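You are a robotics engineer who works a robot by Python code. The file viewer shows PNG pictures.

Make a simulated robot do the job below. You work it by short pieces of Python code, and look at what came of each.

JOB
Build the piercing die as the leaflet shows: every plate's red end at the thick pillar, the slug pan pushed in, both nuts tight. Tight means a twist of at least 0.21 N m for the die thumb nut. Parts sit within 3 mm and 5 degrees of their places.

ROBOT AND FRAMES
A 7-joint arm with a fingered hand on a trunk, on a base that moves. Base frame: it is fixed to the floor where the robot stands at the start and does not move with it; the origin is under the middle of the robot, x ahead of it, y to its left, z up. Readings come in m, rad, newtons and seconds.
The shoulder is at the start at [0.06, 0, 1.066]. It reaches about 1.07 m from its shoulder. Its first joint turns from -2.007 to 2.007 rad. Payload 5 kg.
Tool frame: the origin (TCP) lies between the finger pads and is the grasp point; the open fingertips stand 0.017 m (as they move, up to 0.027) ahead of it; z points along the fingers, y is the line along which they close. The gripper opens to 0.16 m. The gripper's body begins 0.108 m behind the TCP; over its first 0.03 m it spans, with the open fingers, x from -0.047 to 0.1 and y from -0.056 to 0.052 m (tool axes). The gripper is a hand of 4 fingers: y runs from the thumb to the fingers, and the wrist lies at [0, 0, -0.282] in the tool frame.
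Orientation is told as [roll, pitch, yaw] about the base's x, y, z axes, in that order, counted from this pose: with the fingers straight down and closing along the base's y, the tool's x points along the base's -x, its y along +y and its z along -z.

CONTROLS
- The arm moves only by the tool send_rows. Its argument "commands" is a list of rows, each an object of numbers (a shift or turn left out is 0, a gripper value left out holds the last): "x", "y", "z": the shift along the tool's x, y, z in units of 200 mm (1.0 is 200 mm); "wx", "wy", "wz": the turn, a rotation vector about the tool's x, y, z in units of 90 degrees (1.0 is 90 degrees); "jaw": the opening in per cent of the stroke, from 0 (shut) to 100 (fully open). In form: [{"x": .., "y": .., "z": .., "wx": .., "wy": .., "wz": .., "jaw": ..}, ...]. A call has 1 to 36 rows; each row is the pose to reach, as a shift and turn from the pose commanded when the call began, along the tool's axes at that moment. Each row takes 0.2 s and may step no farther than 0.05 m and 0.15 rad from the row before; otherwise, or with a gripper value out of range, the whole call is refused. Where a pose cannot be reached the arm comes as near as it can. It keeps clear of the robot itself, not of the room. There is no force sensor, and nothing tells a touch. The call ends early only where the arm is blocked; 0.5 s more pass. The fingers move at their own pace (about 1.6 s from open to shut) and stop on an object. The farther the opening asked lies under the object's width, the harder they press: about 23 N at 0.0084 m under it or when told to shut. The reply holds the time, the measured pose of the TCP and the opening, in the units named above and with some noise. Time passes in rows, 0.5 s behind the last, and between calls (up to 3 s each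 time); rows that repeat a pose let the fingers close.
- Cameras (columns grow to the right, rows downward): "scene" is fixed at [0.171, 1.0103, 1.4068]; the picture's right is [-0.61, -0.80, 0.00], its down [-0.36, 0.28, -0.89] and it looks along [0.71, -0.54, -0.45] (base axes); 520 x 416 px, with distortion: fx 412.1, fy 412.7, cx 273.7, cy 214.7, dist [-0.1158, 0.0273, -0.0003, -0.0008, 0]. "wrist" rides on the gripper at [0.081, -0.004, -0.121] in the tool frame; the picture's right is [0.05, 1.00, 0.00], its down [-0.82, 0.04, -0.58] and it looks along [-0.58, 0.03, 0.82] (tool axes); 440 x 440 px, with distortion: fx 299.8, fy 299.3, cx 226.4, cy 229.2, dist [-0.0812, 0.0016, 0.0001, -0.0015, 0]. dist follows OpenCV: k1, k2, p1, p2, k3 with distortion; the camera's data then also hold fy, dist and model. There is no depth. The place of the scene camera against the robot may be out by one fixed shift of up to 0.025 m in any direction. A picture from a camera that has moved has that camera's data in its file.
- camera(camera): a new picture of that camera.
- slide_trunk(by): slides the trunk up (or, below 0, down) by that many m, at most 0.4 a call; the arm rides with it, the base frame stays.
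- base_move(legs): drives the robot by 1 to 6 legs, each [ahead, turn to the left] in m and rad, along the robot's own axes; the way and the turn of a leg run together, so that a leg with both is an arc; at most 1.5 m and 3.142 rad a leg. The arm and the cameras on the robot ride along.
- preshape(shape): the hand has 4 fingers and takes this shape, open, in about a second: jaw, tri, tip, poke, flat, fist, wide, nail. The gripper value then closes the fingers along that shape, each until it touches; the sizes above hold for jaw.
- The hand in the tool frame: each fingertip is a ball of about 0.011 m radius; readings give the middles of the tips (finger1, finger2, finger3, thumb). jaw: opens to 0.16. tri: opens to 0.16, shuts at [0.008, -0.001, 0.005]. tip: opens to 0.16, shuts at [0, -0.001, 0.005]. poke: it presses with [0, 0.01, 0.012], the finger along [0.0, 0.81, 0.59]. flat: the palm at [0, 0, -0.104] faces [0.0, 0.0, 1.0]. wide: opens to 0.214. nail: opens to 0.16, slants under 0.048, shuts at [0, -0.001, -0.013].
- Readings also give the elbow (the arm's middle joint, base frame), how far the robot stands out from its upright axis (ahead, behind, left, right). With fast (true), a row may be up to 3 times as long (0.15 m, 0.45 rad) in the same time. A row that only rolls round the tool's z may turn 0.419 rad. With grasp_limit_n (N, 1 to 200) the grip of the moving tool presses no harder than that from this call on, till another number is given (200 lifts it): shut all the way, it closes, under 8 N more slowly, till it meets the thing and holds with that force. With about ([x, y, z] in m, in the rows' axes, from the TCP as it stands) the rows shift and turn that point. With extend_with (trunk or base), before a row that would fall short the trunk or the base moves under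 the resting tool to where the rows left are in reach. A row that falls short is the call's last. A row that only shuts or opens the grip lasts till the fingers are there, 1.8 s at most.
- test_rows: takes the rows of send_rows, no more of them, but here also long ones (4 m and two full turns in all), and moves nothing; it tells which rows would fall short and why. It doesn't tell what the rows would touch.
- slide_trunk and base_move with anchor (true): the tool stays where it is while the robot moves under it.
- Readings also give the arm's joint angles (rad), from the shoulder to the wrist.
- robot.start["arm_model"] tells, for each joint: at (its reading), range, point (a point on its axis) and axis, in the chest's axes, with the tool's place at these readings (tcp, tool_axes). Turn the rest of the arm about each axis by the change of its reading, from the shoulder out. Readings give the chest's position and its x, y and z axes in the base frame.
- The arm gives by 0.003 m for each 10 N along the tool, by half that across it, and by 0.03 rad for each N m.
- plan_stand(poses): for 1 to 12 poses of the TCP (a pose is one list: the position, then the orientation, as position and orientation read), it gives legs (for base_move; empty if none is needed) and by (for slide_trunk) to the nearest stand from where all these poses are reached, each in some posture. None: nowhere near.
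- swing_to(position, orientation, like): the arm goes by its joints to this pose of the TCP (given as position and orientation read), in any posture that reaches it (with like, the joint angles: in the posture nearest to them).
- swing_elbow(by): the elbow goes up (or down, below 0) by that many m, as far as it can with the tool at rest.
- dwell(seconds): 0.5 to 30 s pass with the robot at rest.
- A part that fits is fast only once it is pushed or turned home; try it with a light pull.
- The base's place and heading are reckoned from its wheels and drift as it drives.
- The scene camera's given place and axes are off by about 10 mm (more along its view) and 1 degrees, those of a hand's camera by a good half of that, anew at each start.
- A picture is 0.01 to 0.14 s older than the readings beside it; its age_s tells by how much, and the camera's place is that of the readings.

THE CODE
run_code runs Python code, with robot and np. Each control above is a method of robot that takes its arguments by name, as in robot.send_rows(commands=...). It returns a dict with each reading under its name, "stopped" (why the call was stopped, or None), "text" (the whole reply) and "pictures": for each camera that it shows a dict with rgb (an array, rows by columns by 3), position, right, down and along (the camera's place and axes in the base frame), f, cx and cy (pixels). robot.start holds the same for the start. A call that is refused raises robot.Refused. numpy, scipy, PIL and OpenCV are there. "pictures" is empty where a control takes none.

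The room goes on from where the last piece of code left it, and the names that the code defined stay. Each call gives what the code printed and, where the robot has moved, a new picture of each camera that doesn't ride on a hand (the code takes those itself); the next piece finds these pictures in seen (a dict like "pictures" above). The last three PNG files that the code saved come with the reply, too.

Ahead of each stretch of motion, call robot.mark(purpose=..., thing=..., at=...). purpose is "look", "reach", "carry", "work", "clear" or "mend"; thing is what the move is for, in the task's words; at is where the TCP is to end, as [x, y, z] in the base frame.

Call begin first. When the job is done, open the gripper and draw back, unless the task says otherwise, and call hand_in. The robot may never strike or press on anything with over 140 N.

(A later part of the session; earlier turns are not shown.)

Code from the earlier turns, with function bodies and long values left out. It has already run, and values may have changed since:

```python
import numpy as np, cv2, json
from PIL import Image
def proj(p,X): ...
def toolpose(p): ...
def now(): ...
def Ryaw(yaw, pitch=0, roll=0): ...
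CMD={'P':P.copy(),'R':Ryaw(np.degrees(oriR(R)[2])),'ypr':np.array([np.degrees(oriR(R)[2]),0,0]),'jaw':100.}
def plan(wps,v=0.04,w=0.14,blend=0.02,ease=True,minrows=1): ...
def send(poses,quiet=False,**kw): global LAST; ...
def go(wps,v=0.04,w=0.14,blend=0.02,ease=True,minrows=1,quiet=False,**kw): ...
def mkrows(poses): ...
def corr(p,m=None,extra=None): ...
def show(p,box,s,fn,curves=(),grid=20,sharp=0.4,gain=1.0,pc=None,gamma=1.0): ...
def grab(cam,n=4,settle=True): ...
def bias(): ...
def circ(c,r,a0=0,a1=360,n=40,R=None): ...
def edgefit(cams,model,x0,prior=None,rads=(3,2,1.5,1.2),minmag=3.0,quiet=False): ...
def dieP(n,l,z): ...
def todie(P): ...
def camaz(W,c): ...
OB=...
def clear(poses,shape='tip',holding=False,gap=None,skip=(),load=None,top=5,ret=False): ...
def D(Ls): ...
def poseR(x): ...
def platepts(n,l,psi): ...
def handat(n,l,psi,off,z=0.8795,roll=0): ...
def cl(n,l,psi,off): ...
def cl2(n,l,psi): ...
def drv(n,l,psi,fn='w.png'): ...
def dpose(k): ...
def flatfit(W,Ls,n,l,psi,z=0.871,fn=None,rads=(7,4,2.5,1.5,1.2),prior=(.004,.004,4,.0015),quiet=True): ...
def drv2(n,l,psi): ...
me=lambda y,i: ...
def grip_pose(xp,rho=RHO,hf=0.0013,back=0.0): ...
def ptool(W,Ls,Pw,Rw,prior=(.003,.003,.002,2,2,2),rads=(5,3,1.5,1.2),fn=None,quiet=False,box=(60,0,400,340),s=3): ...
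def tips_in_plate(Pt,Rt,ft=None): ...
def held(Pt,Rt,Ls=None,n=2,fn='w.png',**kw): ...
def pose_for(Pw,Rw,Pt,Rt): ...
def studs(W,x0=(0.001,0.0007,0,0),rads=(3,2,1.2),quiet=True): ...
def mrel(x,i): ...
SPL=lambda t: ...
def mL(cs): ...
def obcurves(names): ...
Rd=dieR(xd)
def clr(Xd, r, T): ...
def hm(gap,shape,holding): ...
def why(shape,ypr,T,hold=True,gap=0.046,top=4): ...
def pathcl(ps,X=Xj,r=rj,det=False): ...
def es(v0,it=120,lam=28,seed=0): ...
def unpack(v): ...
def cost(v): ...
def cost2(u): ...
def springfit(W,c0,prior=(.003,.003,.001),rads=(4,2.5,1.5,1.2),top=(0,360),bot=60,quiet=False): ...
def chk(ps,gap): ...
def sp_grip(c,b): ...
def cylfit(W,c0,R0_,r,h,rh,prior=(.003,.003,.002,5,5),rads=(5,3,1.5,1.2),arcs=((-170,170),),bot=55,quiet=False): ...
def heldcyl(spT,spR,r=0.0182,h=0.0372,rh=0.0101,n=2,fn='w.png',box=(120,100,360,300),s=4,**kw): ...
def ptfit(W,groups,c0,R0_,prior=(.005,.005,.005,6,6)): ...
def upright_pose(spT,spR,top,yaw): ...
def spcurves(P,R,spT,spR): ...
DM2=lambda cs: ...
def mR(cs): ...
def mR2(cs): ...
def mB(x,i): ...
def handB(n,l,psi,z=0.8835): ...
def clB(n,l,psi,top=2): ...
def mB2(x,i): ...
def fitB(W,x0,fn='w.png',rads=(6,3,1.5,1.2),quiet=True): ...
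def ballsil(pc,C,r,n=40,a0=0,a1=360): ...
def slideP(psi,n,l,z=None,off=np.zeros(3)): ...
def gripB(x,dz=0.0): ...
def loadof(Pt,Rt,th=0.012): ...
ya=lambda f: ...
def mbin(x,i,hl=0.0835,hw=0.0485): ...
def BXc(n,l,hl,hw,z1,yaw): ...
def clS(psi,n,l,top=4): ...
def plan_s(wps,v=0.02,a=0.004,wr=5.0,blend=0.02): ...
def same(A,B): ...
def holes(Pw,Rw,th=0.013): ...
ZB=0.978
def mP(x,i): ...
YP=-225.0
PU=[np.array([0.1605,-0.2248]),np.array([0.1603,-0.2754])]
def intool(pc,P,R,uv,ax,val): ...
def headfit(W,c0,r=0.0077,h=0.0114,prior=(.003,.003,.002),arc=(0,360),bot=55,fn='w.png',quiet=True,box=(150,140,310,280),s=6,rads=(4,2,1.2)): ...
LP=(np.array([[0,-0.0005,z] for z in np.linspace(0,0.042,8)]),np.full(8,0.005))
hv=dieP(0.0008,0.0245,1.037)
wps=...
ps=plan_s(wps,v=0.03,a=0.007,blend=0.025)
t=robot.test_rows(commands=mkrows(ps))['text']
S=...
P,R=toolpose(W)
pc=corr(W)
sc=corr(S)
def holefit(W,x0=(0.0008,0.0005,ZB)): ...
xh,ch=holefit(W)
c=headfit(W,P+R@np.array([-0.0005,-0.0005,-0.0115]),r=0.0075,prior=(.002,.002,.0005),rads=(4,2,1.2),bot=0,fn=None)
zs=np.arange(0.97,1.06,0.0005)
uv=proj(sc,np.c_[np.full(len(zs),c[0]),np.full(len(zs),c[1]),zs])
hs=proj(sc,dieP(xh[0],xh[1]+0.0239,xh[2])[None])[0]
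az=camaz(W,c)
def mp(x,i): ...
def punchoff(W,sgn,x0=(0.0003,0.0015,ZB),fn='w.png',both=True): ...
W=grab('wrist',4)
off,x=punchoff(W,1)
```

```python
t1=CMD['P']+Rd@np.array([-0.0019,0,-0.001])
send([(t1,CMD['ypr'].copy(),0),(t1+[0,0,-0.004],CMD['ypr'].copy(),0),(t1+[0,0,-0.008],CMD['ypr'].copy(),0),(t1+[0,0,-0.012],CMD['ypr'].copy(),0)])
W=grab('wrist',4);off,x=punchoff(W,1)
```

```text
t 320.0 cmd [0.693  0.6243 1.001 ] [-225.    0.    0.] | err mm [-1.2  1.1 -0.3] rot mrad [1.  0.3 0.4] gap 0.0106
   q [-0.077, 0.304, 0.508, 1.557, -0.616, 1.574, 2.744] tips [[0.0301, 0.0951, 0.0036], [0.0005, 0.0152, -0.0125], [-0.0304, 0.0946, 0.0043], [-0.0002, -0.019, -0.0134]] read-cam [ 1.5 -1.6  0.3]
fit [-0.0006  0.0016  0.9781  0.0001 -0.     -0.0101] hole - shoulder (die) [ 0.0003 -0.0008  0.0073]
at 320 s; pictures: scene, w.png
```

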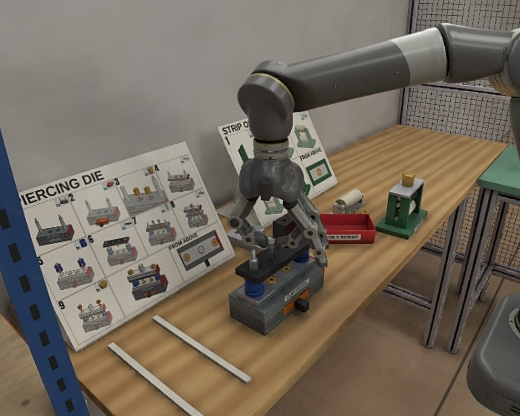

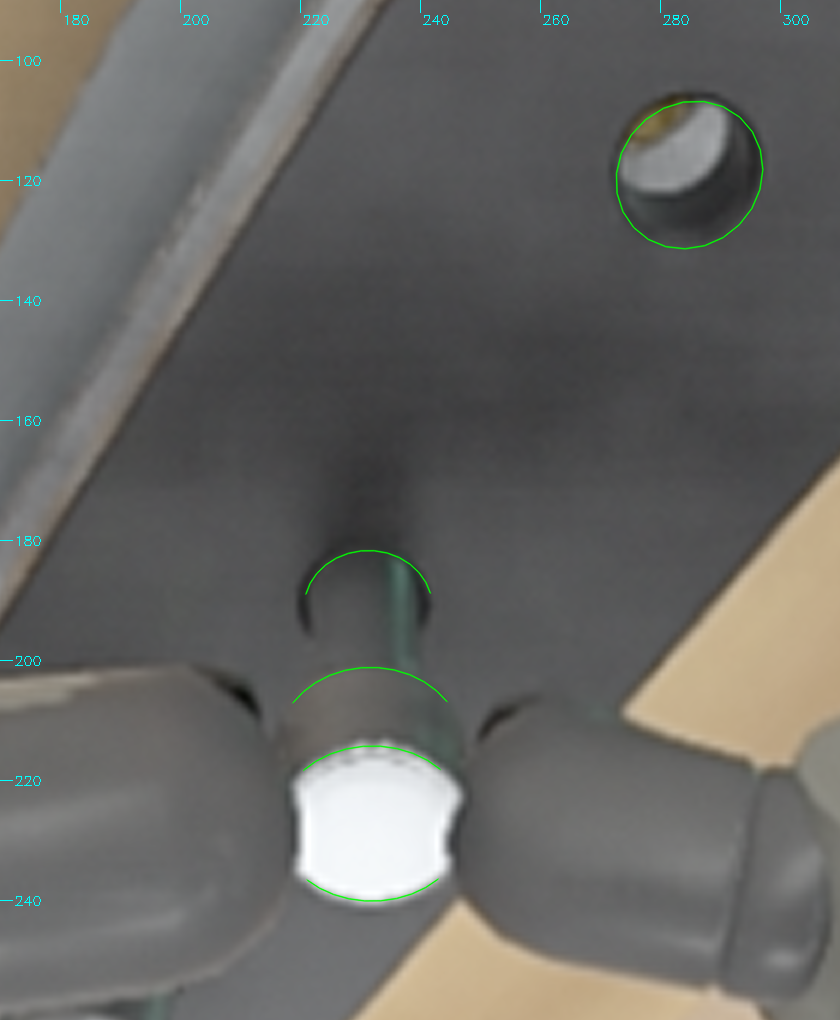

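```python
t1=CMD['P']+Rd@np.array([0.0004,-0.0004,-0.0240]);y=CMD['ypr'].copy()
ps=plan_s([(t1,None,None)],v=0.008,a=0.004)
clear(ps,'tip',holding=True,gap=0.015,skip=('black',),top=3)
send(ps)
W=grab('wrist',4);show(W,(150,90,320,280),5,'w.png',gamma=0.6)
```

```text
clear: [('spring1', 14, 'thumb', 4), ('pilL', 21, 'thumb', 0), ('strip', 35, 'f2', 4)] rows 5
t 322.1 cmd [0.6935 0.624  0.977 ] [-225.    0.    0.] | err mm [ 0.8 -0.8  0.1] rot mrad [-0.2  0.4 -1.4] gap 0.0109
   q [-0.079, 0.316, 0.501, 1.6, -0.595, 1.503, 2.775] tips [[0.0301, 0.0951, 0.0036], [0.0005, 0.0152, -0.0125], [-0.0304, 0.0946, 0.0043], [-0.0002, -0.019, -0.0134]] read-cam [-0.2 -0.   1.6]
at 322 s; pictures: scene, w.png
```

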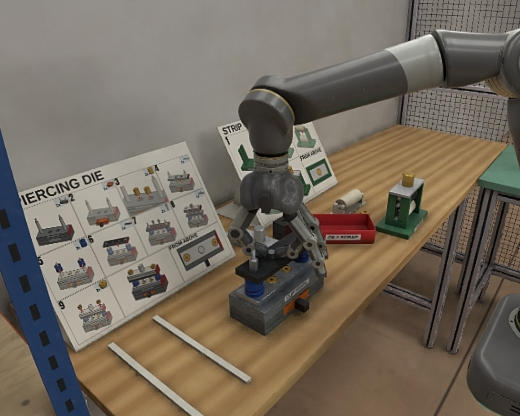

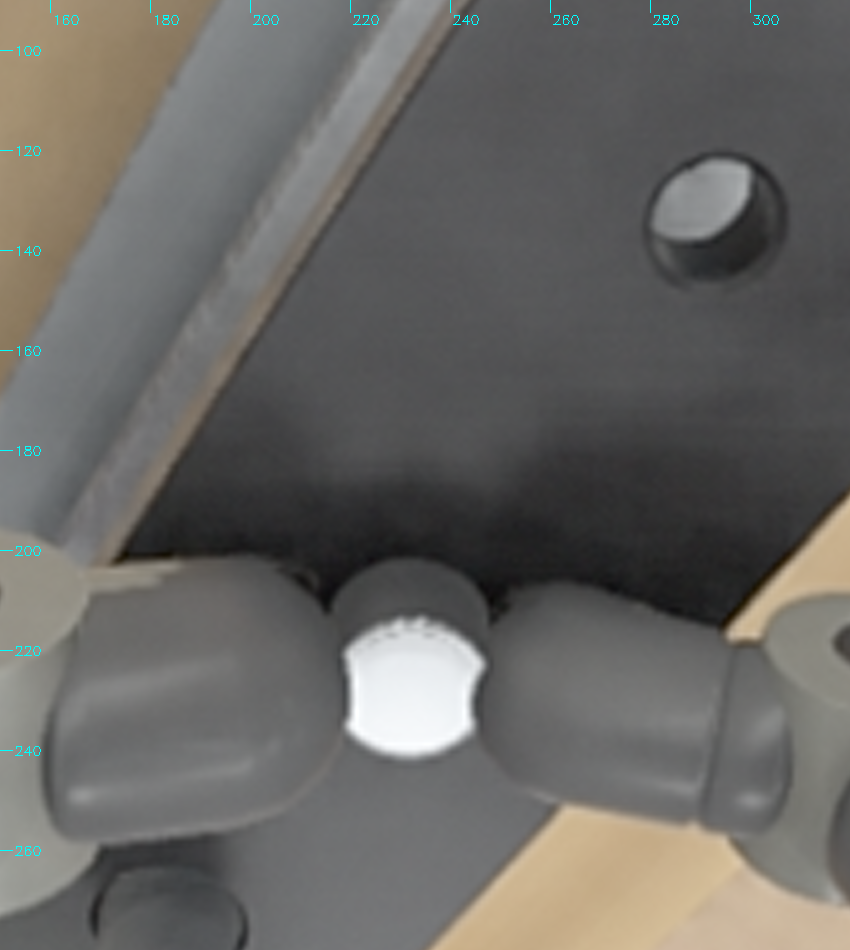

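```python
y=CMD['ypr'].copy()
robot.mark(purpose='clear',thing='punch',at=(CMD['P']+[0,0,0.06]).tolist())
send([(CMD['P']+[0,0,0.001],y,16.0)])
W=grab('wrist',3);a=show(W,(150,140,320,280),4,None,gamma=0.6)
hv=dieP(*PU[1],0.932)+Ryaw(YP,0,0)@np.array([-0.0005,0.001,0])
wps=[(CMD['P']+[0,0,0.075],None,None),(dieP(0.12,-0.15,1.055),None,None),(hv+[0,0,0.05],None,None),(hv,None,None)]
ps=plan(wps,v=0.035,blend=0.03)
OB['punchL']=('c',np.array([0,0.024,0.984]),0.0077,0.006);print(OB['punchR'])
clear(ps[1:],'tip',skip=('black',),top=5)
robot.mark(purpose='reach',thing='punch',at=dieP(*PU[1],0.905).tolist())
send(ps)
W=grab('wrist',4);c=headfit(W,dieP(*PU[1],0.9175),r=0.0076,prior=(.003,.003,.0004),fn=None)
b=show(W,(150,140,320,280),4,None,[circ(c,0.0076)],gamma=0.6);Image.fromarray(np.hstack([a,b])).save('w.png')
S=grab('scene',10);show(S,(225,200,325,300),9,'s.png',gamma=0.6)
```

```text
t 322.7 cmd [0.6935 0.624  0.978 ] [-225.    0.    0.] | err mm [ 0.7 -0.6 -0.8] rot mrad [-0.2  1.3 -1.4] gap 0.0141
   q [-0.079, 0.316, 0.501, 1.599, -0.595, 1.504, 2.775] tips [[0.0301, 0.0951, 0.0036], [0.0002, 0.017, -0.0122], [-0.0304, 0.0946, 0.0043], [0.0001, -0.0205, -0.0138]] read-cam [-0.1 -0.   1.7]
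('c', array([ 0.159 , -0.275 ,  0.8835]), 0.009, 0.03350000000000003)
clear: [('punchR', 6, 'f2', 13), ('holder', 8, 'f2', 13), ('bin', 18, 'f2', 13), ('pilL', 23, 'thumb', 0), ('punchL', 27, 'f2', 0)] rows 14
t 326.4 cmd [0.9259 0.3765 0.932 ] [-225.    0.    0.] | err mm [ 0.3  0.3 -1.3] rot mrad [-1.4  2.1  1.5] gap 0.0252
   q [0.291, 0.62, 0.346, 1.246, -0.663, 1.559, 2.192] tips [[0.0306, 0.1255, -0.0154], [-0.0004, 0.0234, -0.0121], [-0.0295, 0.1254, -0.0146], [-0.0005, -0.0263, -0.014]] read-cam [ 2.  -1.2  0.8]
head [ 0.159  -0.2755  0.919 ] in tool [-0.0001  0.0006  0.0117]
at 326 s; pictures: scene, w.png, s.png
```

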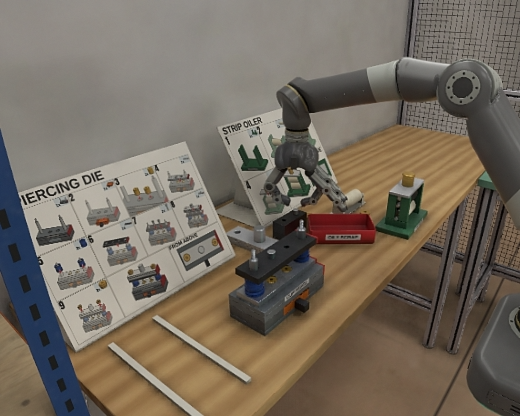

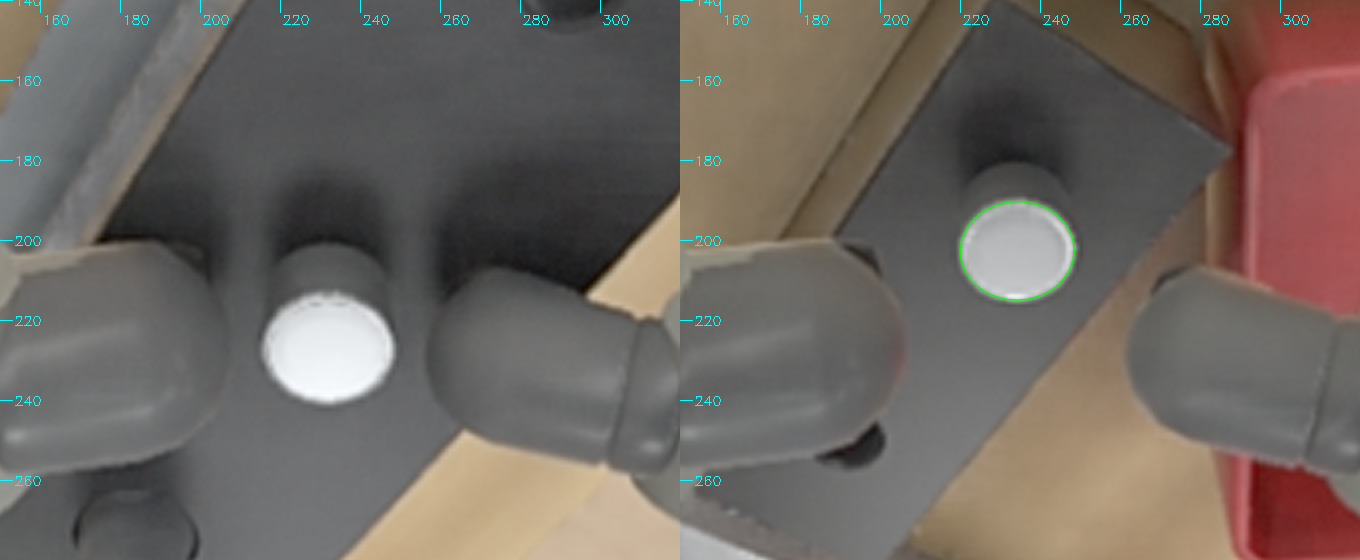

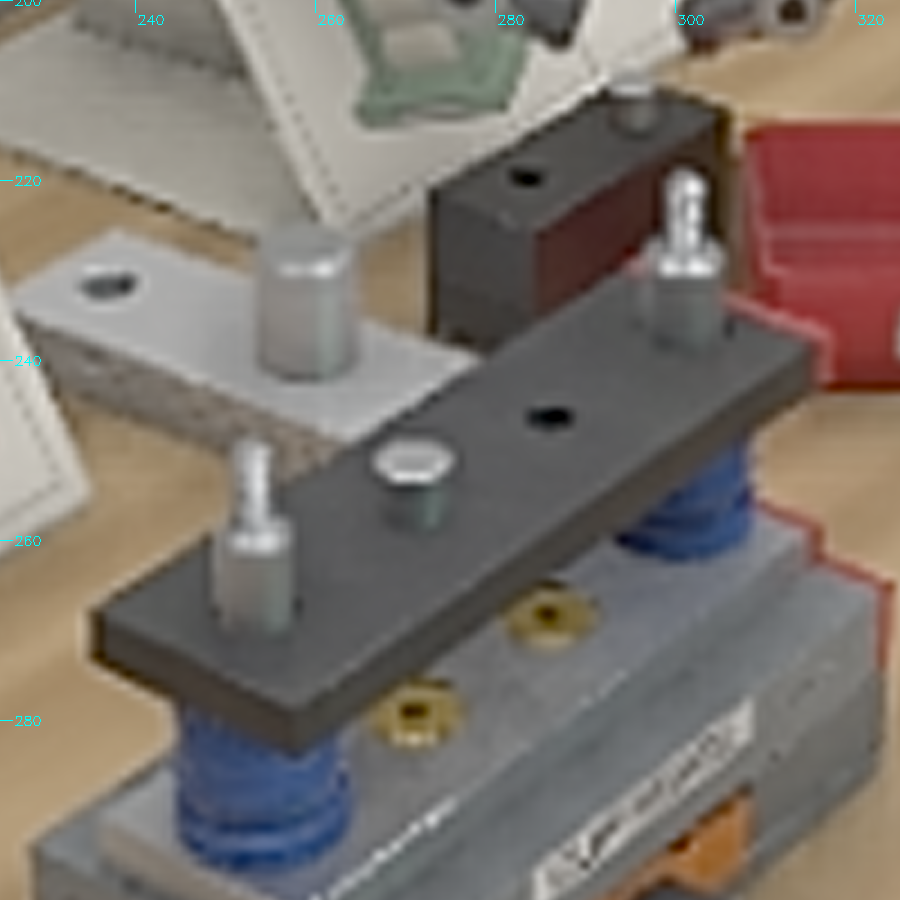

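```python
P,R=now()
tg=CMD['P']+R@np.array([-0.0008,0.0015,0.0]);tg[2]=0.9045
go([(tg,None,None)],v=0.010)
W=grab('wrist',4);c=headfit(W,dieP(0.159,-0.275,0.9168),r=0.0075,prior=(.002,.002,.0002),rads=(4,2,1.2),bot=0)
```

```text
t 327.7 cmd [0.9242 0.376  0.9045] [-225.    0.    0.] | err mm [-0.5  1.5 -0.3] rot mrad [ 0.2 -1.8  1.1] gap 0.0257
   q [0.295, 0.627, 0.342, 1.302, -0.637, 1.478, 2.231] tips [[0.0306, 0.1255, -0.0154], [-0.0004, 0.0234, -0.0121], [-0.0295, 0.1254, -0.0146], [-0.0005, -0.0263, -0.014]] read-cam [ 2.2 -0.6  1.9]
head [ 0.1597 -0.2749  0.9167] in tool [ 0.002  -0.0015 -0.0125]
at 328 s; pictures: scene, w.png
```

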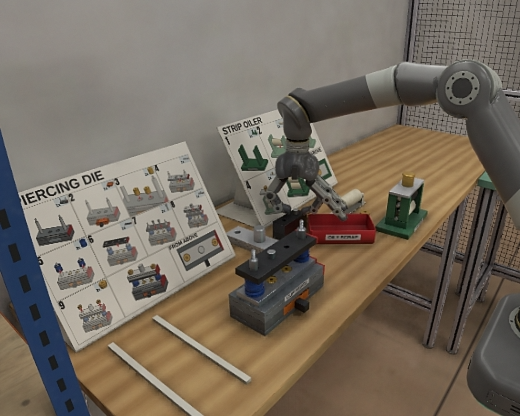

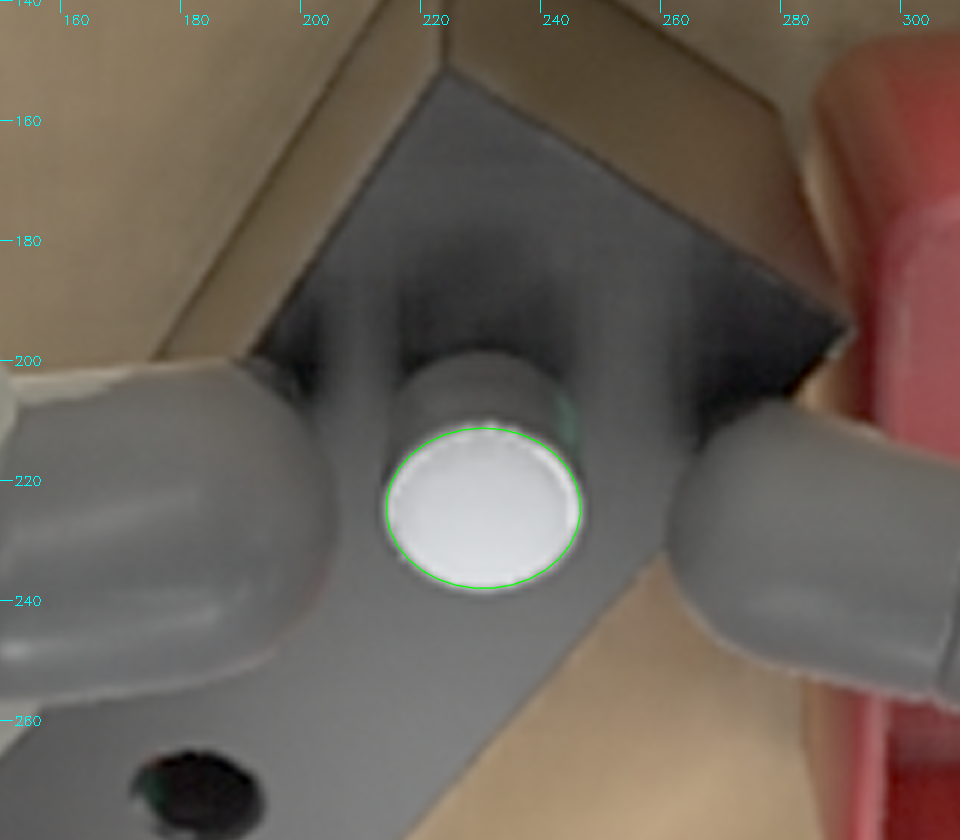

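```python
P,R=now()
tg=CMD['P']+R@np.array([0.0011,-0.0007,0.0]);y=CMD['ypr'].copy();t2=tg+[0,0,-0.0011]
send([(tg,y,16.0),(t2,y,16.0),(t2,y,0),(t2,y,0)],grasp_limit_n=8)
W=grab('wrist',4);c=headfit(W,dieP(0.159,-0.275,0.9168),r=0.0075,prior=(.002,.002,.0002),rads=(4,2,1.2),bot=0)
```

```text
t 329.0 cmd [0.9255 0.3757 0.9034] [-225.    0.    0.] | err mm [0.2 0.8 1.8] rot mrad [ 1.2 -3.4 -1.1] gap 0.013
   q [0.295, 0.63, 0.34, 1.295, -0.637, 1.48, 2.227] tips [[0.0306, 0.1255, -0.0154], [-0.0004, 0.016, -0.0121], [-0.0295, 0.1254, -0.0146], [-0.0004, -0.0202, -0.0135]] read-cam [ 1.5 -0.7  0.7]
head [ 0.1587 -0.2748  0.9168] in tool [-0.0006 -0.0001 -0.0116]
at 329 s; pictures: scene, w.png
```

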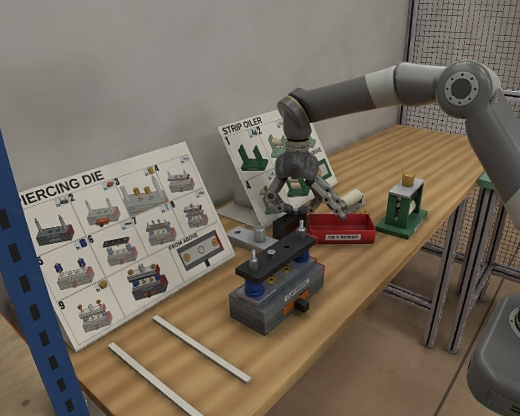

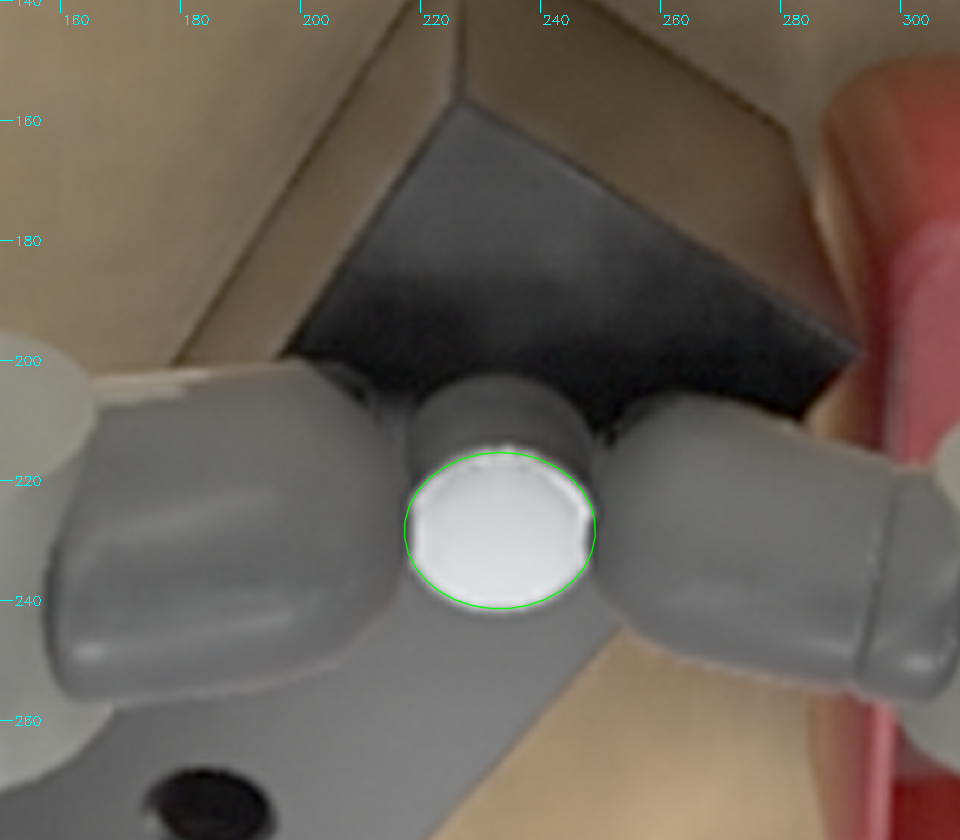

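```python
robot.mark(purpose='carry',thing='punch',at=dieP(0,-0.024,0.978).tolist())
P0=CMD['P'].copy();y=CMD['ypr'].copy()
r=send([(P0+[0,0,d],y,0) for d in(0.003,0.009,0.017,0.024)])
W=grab('wrist',2);P,R=toolpose(W)
c=headfit(W,P+R@np.array([-0.0005,0,-0.0115]),r=0.0075,prior=(.002,.002,.0002),rads=(4,2,1.2),bot=0,fn='w0.png')
g=W['rgb'][222:232,227:237].mean();print(g)
if g>170 and 0.009<r['finger_gap']<0.013:
    hv=dieP(-0.0003,-0.0228,1.030)
    wps=[(CMD['P']+[0,0,0.052],None,None),(dieP(0.115,-0.13,1.06),None,None),(dieP(0.022,-0.024,1.06),None,None),(hv,None,None)]
    ps=plan_s(wps,v=0.03,a=0.007,blend=0.025)
    clear(ps,'tip',holding=True,gap=0.015,skip=('punchR','holder'),load=LP,top=5)
    send(ps)
    W=grab('wrist',4);off,x=punchoff(W,-1,both=False)
```

```text
t 330.2 cmd [0.9255 0.3757 0.9274] [-225.    0.    0.] | err mm [0.8 1.5 0.1] rot mrad [ 0.6 -0.6 -0. ] gap 0.0116
   q [0.284, 0.618, 0.332, 1.255, -0.651, 1.546, 2.192] tips [[0.0301, 0.0979, 0.0024], [0.0005, 0.015, -0.0122], [-0.0297, 0.0978, 0.0029], [-0.0003, -0.0193, -0.0139]] read-cam [ 2.  -2.1  0.1]
head [ 0.1596 -0.2736  0.939 ] in tool [-0.0011 -0.0005 -0.0115]
179.85666666666665
clear: [('black', 5, 'load', 16), ('bin', 18, 'f1c', 0), ('pilR', 25, 'f2', 16), ('bench', 28, 'load', 0), ('punchL', 34, 'load', 16)] rows 17
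t 334.0 cmd [0.7061 0.5789 1.03  ] [-225.    0.    0.] | err mm [-1.   2.4 -2.7] rot mrad [ 1.   0.9 -0.5] gap 0.0115
   q [-0.023, 0.236, 0.456, 1.564, -0.595, 1.634, 2.608] tips [[0.0304, 0.0945, 0.004], [0.0005, 0.015, -0.0122], [-0.0304, 0.0957, 0.0036], [-0.0003, -0.0193, -0.0139]] read-cam [0.7 0.4 1.7]
fit [-0.0003  0.0008  0.978  -0.0009  0.0001 -0.0031] hole - shoulder (die) [ 0.0002 -0.004  -0.0194]
at 334 s; pictures: scene, w0.png, w.png
```

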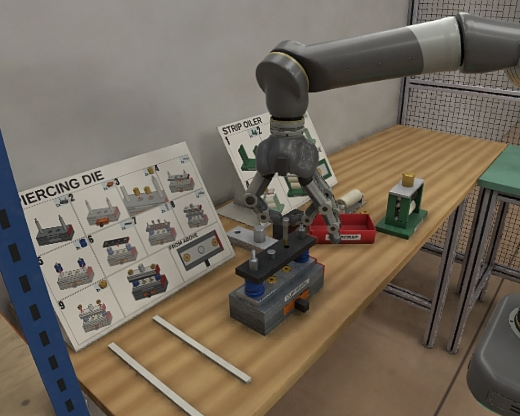

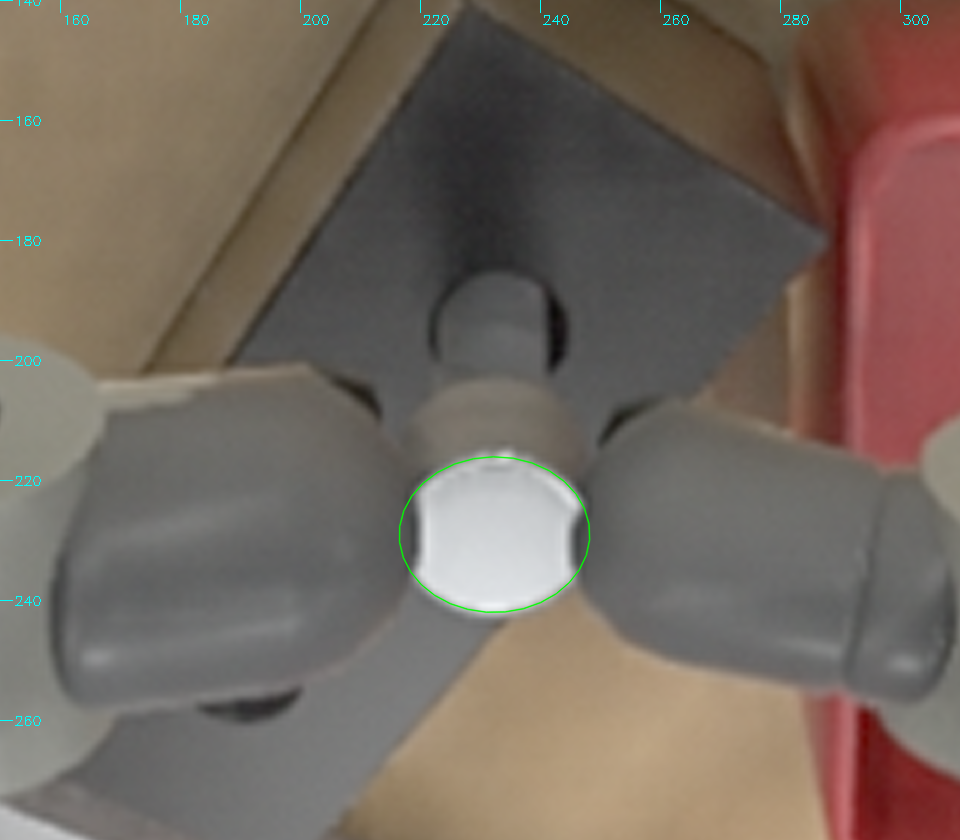

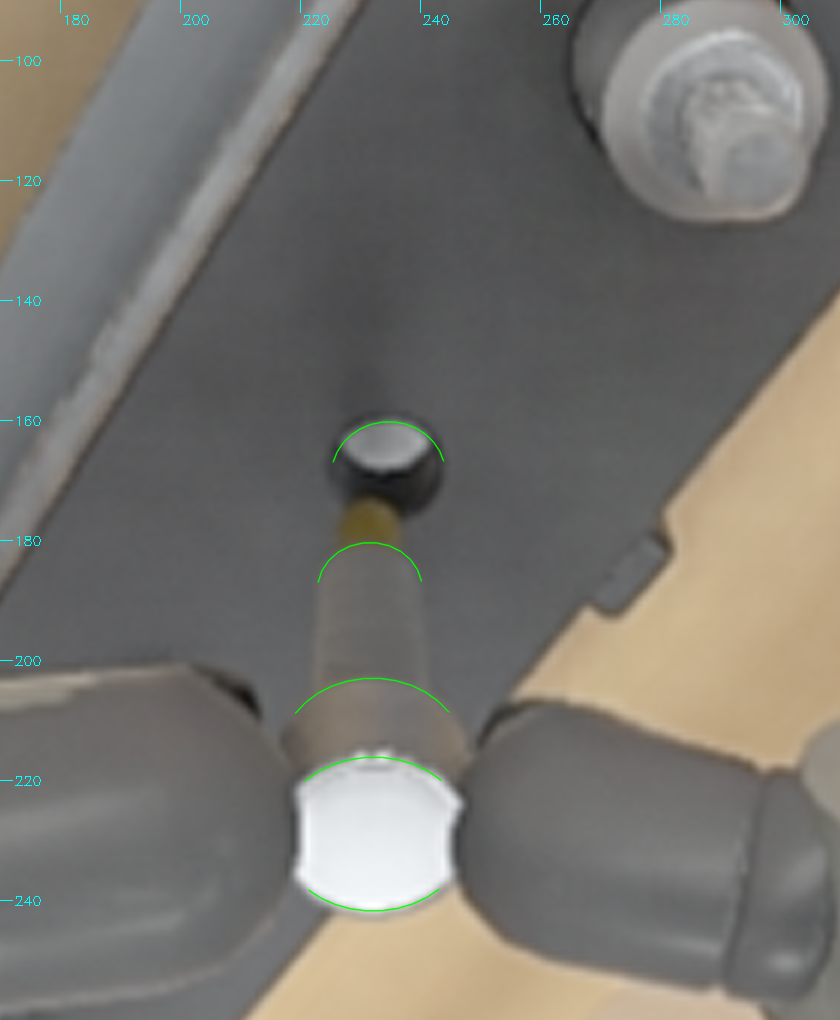

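```python
t1=CMD['P']+Rd@np.array([0.0,-0.0028,0.0005]);y=CMD['ypr'].copy()
send([(t1,y,0),(t1+[0,0,-0.003],y,0),(t1+[0,0,-0.010],y,0),(t1+[0,0,-0.0165],y,0)])
W=grab('wrist',4);off,x=punchoff(W,-1,both=False)
```

```text
t 335.2 cmd [0.7068 0.5762 1.014 ] [-225.    0.    0.] | err mm [ 0.2  0.7 -0.8] rot mrad [ 0.1  0.1 -3.3] gap 0.0115
   q [-0.017, 0.239, 0.45, 1.597, -0.576, 1.587, 2.618] tips [[0.0304, 0.0945, 0.004], [0.0005, 0.015, -0.0122], [-0.0304, 0.0957, 0.0036], [-0.0003, -0.0193, -0.0139]] read-cam [ 1.1 -0.9  1.2]
fit [-0.0002  0.0006  0.9781 -0.0009  0.0001 -0.0071] hole - shoulder (die) [-0.0005  0.0005 -0.0052]
at 335 s; pictures: scene, w.png
```

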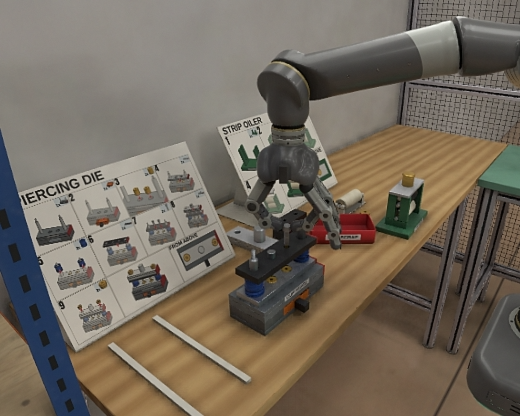

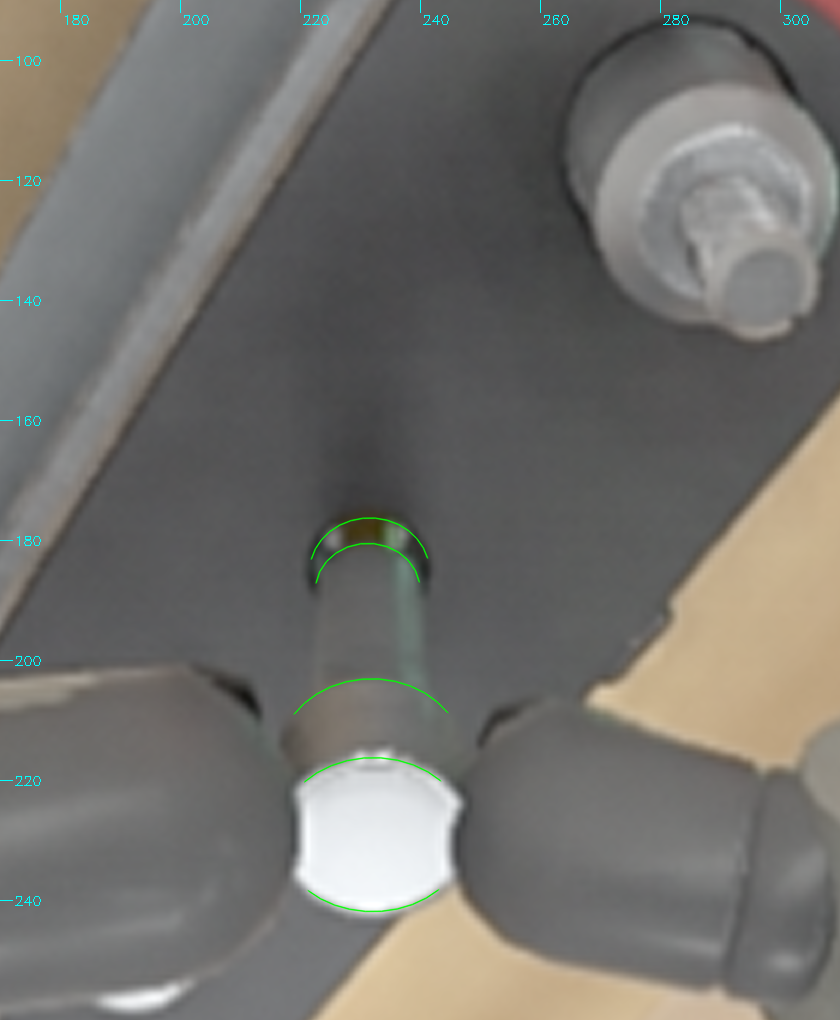

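```python
y=CMD['ypr'].copy();t1=CMD['P'].copy()
send([(t1+[0,0,-d],y,0) for d in(0.004,0.008,0.012)])
W=grab('wrist',3);off,x=punchoff(W,-1,both=False,fn='w0.png')
if abs(x[3]+0.0009)<0.0007 and bias()[2]<0.0015:
    t1=CMD['P']+np.r_[0.5*off[:2],0];t1[2]=0.9772
    send(plan_s([(t1,None,None)],v=0.008,a=0.004))
    W=grab('wrist',3);show(W,(150,90,320,280),5,'w.png',gamma=0.6)
```

```text
t 336.2 cmd [0.7068 0.5762 1.002 ] [-225.    0.    0.] | err mm [-0.3  1.  -0.6] rot mrad [0.3 0.7 0.3] gap 0.0115
   q [-0.019, 0.243, 0.449, 1.623, -0.564, 1.548, 2.637] tips [[0.0304, 0.0945, 0.004], [0.0005, 0.015, -0.0122], [-0.0304, 0.0957, 0.0036], [-0.0003, -0.0193, -0.0139]] read-cam [ 0.3 -1.5  0.7]
fit [ 0.0007  0.0012  0.9779 -0.0009  0.0002 -0.012 ] hole - shoulder (die) [0.0006 0.0006 0.0065]
t 337.4 cmd [0.707  0.5765 0.9772] [-225.    0.    0.] | err mm [-0.9  0.   0.1] rot mrad [0.1 0.5 0.8] gap 0.0115
   q [-0.023, 0.257, 0.443, 1.669, -0.541, 1.473, 2.67] tips [[0.0304, 0.0945, 0.004], [0.0005, 0.015, -0.0122], [-0.0304, 0.0957, 0.0036], [-0.0003, -0.0193, -0.0139]] read-cam [ 2.2 -1.   0.8]
at 337 s; pictures: scene, w0.png, w.png
```

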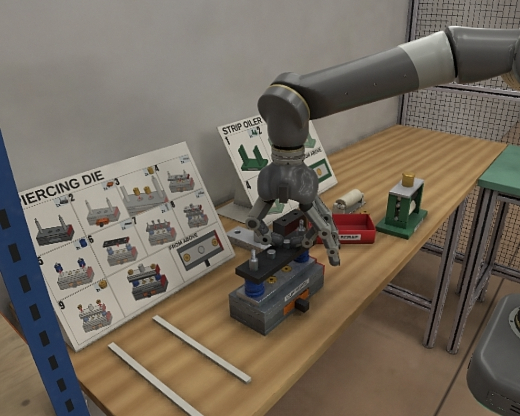

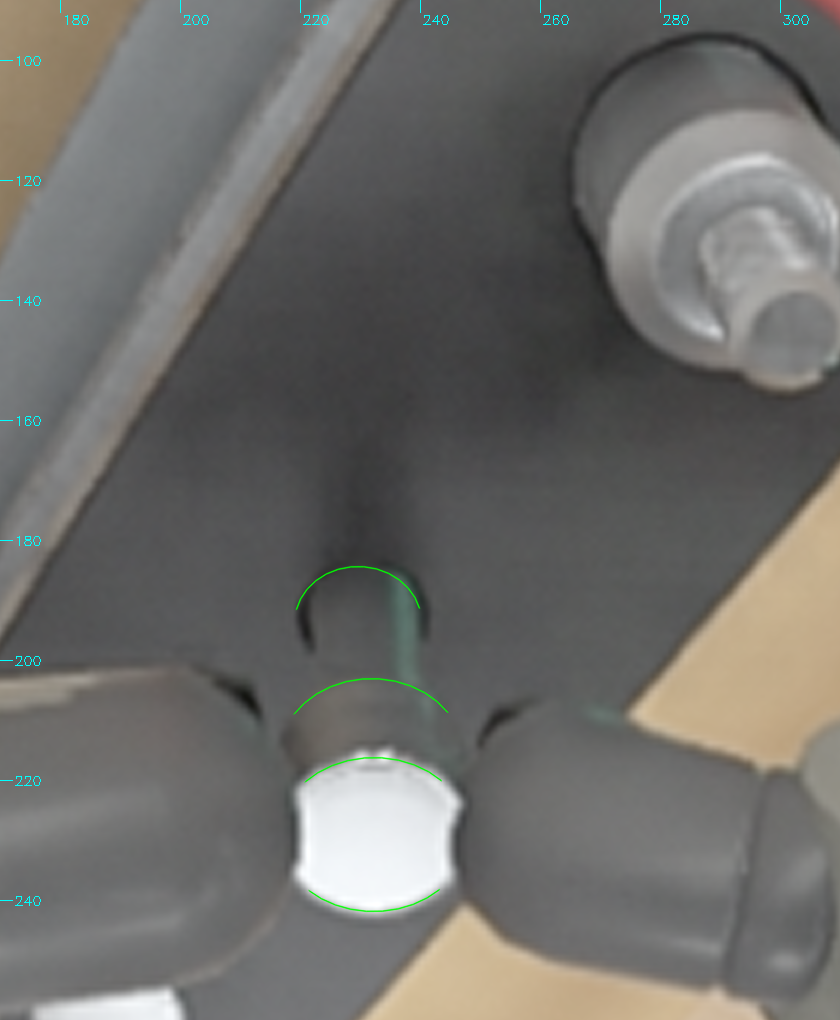

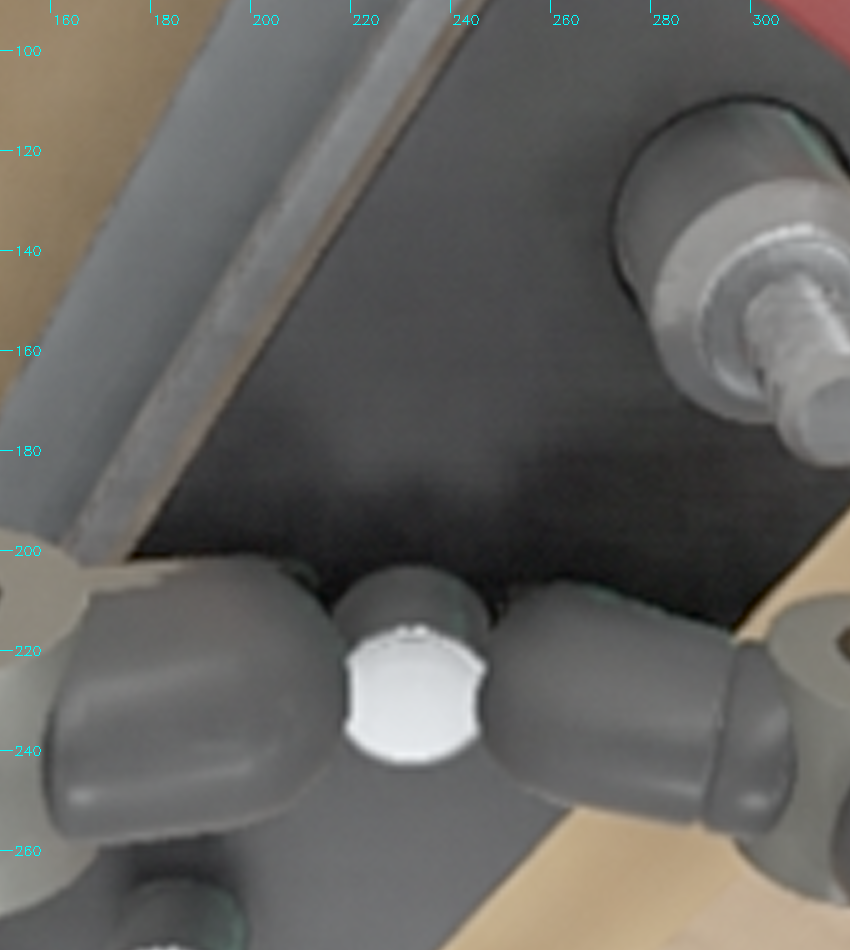

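```python
y=CMD['ypr'].copy()
up=CMD['P']+[0,0,0.075]+Rd@np.array([0.015,-0.005,0])
robot.mark(purpose='clear',thing='punch',at=up.tolist())
send([(CMD['P']+[0,0,0.001],y,16.0)]+plan([(CMD['P']+[0,0,0.04],None,16),(up,None,16)],v=0.025,blend=0.015))
OB['punchR']=('c',np.array([0,-0.024,0.984]),0.0077,0.006)
W=grab('wrist',4);show(W,(60,0,440,340),2.5,'w.png',gamma=0.6)
S=grab('scene',10);show(S,(225,200,325,300),9,'s.png',gamma=0.6)
print(OB['shank'],OB['top'])
for yw in(-235,-240,-245,-250):
    print(yw,end=' ');clear([(dieP(0.171,-0.139,0.903),np.array([yw,0,0]),26)],'tip',holding=True,skip=('shank',),top=4)
    print('   place',end=' ');clear([(dieP(0,0,1.022),np.array([yw+90,0,0]),26)],'tip',holding=True,skip=('shank',),top=3)
```

```text
t 339.1 cmd [0.7228 0.5756 1.0522] [-225.    0.    0.] | err mm [-0.6  1.3 -0.5] rot mrad [-0.4  0.6  1.5] gap 0.0244
   q [0.003, 0.265, 0.473, 1.471, -0.649, 1.723, 2.55] tips [[0.0302, 0.1219, -0.0117], [-0.0007, 0.0236, -0.011], [-0.0298, 0.1227, -0.0133], [-0.0009, -0.0245, -0.0134]] read-cam [ 1.9 -2.2  1.3]
('c', array([ 0.171 , -0.139 ,  0.8835]), 0.015, 0.03350000000000003) ('b', array([ 0.173 , -0.139 ,  0.8645]), array([0.094 , 0.028 , 0.0145]), array([[ 0.9993, -0.0366,  0.    ],
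       [ 0.0366,  0.9993,  0.    ],
       [ 0.    ,  0.    ,  1.    ]]))
-235 clear: [('top', 7, 'f2', 0), ('bin', 23, 'f1c', 0), ('bench', 27, 'f2', 0), ('holder', 29, 'f1c', 0)] rows 1
   place clear: [('pilR', 4, 'f3c', 0), ('punchR', 15, 'f2', 0), ('punchL', 16, 'thumb', 0)] rows 1
-240 clear: [('top', 7, 'f2', 0), ('bench', 27, 'f2', 0), ('bin', 29, 'f1c', 0), ('die', 31, 'f3', 0)] rows 1
   place clear: [('pilR', 5, 'f3c', 0), ('punchR', 15, 'f2', 0), ('punchL', 15, 'thumb', 0)] rows 1
-245 clear: [('top', 7, 'f2', 0), ('die', 21, 'f3', 0), ('bench', 27, 'f2', 0), ('strip', 29, 'f3', 0)] rows 1
   place clear: [('pilR', 7, 'f3c', 0), ('punchR', 15, 'f2', 0), ('punchL', 15, 'thumb', 0)] rows 1
-250 clear: [('top', 7, 'f2', 0), ('die', 10, 'f3', 0), ('strip', 20, 'f3', 0), ('bench', 27, 'f2', 0)] rows 1
   place clear: [('pilR', 11, 'f3c', 0), ('punchR', 15, 'f2', 0), ('punchL', 15, 'thumb', 0)] rows 1
at 339 s; pictures: scene, w.png, s.png
```

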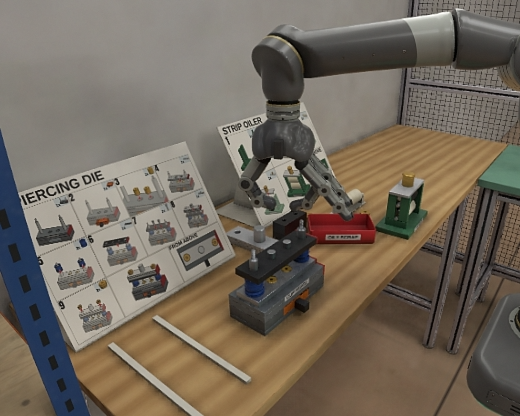

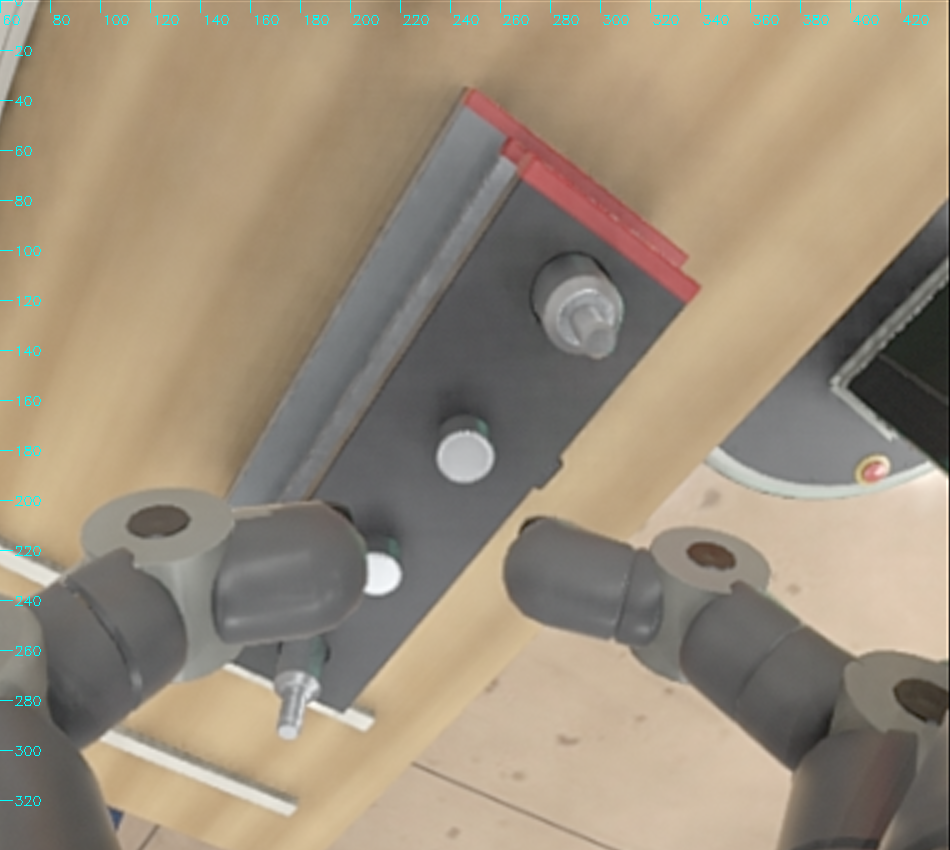

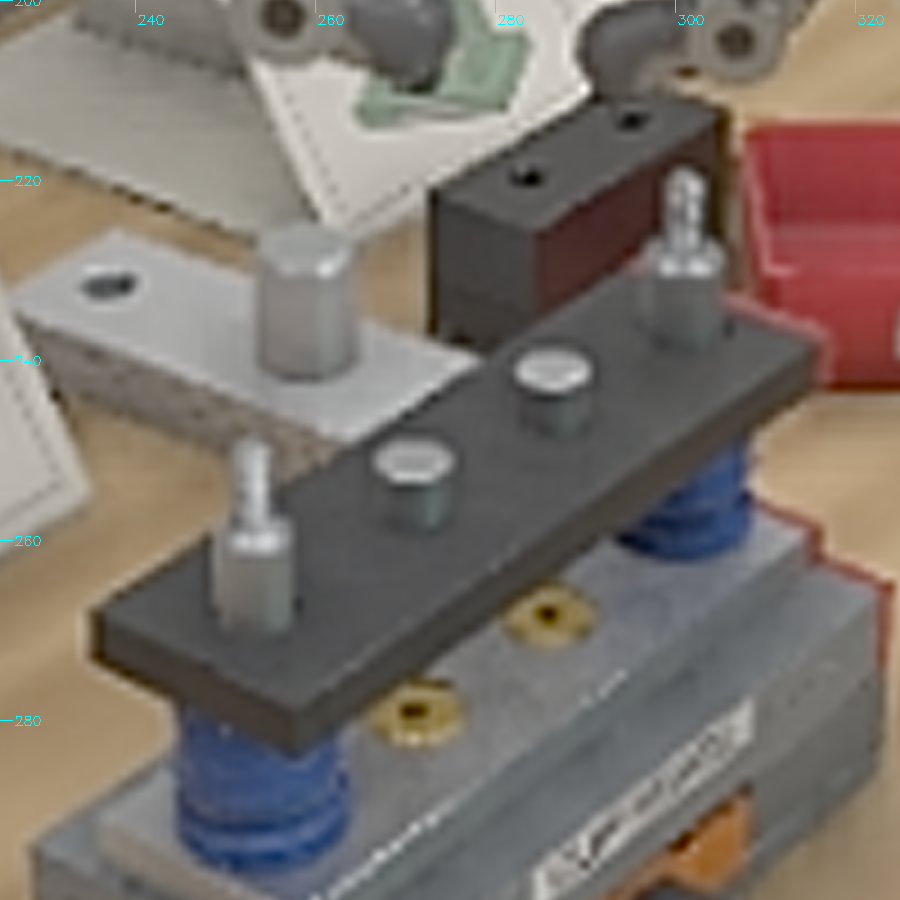

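```python
YT=-246.0
hv=dieP(0.172,-0.139,0.942)+Ryaw(YT,0,0)@np.array([0,0.001,0])
robot.mark(purpose='reach',thing='top plate',at=dieP(0.172,-0.139,0.903).tolist())
sv=CMD['jaw'];CMD['jaw']=100
wps=[(dieP(0.14,-0.12,1.055),[-240,0,0],28),(hv+[0,0,0.05],[YT,0,0],28),(hv,[YT,0,0],28)]
ps=plan(wps,v=0.03,w=0.139,blend=0.04)
CMD['jaw']=sv
clear(ps,'tip',top=5)
t=robot.test_rows(commands=mkrows(ps))['text'];print(t)
if t.startswith('every'):
    r=robot.preshape(shape='tip');LAST=r;CMD['jaw']=100
    send(ps,grasp_limit_n=200)
    W=grab('wrist',6);WT1=W;show(W,(0,0,440,440),2,'w.png',gamma=0.9)
```

```text
clear: [('shank', 15, 'f2', 10), ('pilR', 23, 'f2', 1), ('black', 27, 'f3', 9), ('strip', 38, 'f3', 10), ('spring2', 41, 'f3', 10)] rows 11
every row is in reach
fingertips at the last pose, as now bent (base frame): [[0.804, 0.433, 0.954], [0.882, 0.501, 0.953], [0.778, 0.488, 0.955], [0.926, 0.521, 0.956]]
t 342.7 cmd [0.9018 0.5112 0.942 ] [-246.    0.    0.] | err mm [ 0.7  1.3 -1.8] rot mrad [ 0.8 -1.4  0.8] gap 0.0453
   q [0.059, 0.654, 0.33, 1.164, -0.686, 1.616, 2.74] tips [[0.0305, 0.1232, -0.0146], [0.0, 0.0318, 0.0056], [-0.0303, 0.1253, -0.0149], [0.0003, -0.0358, 0.0038]] read-cam [ 0.4 -0.7 -0.2]
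at 343 s; pictures: scene, w.png
```

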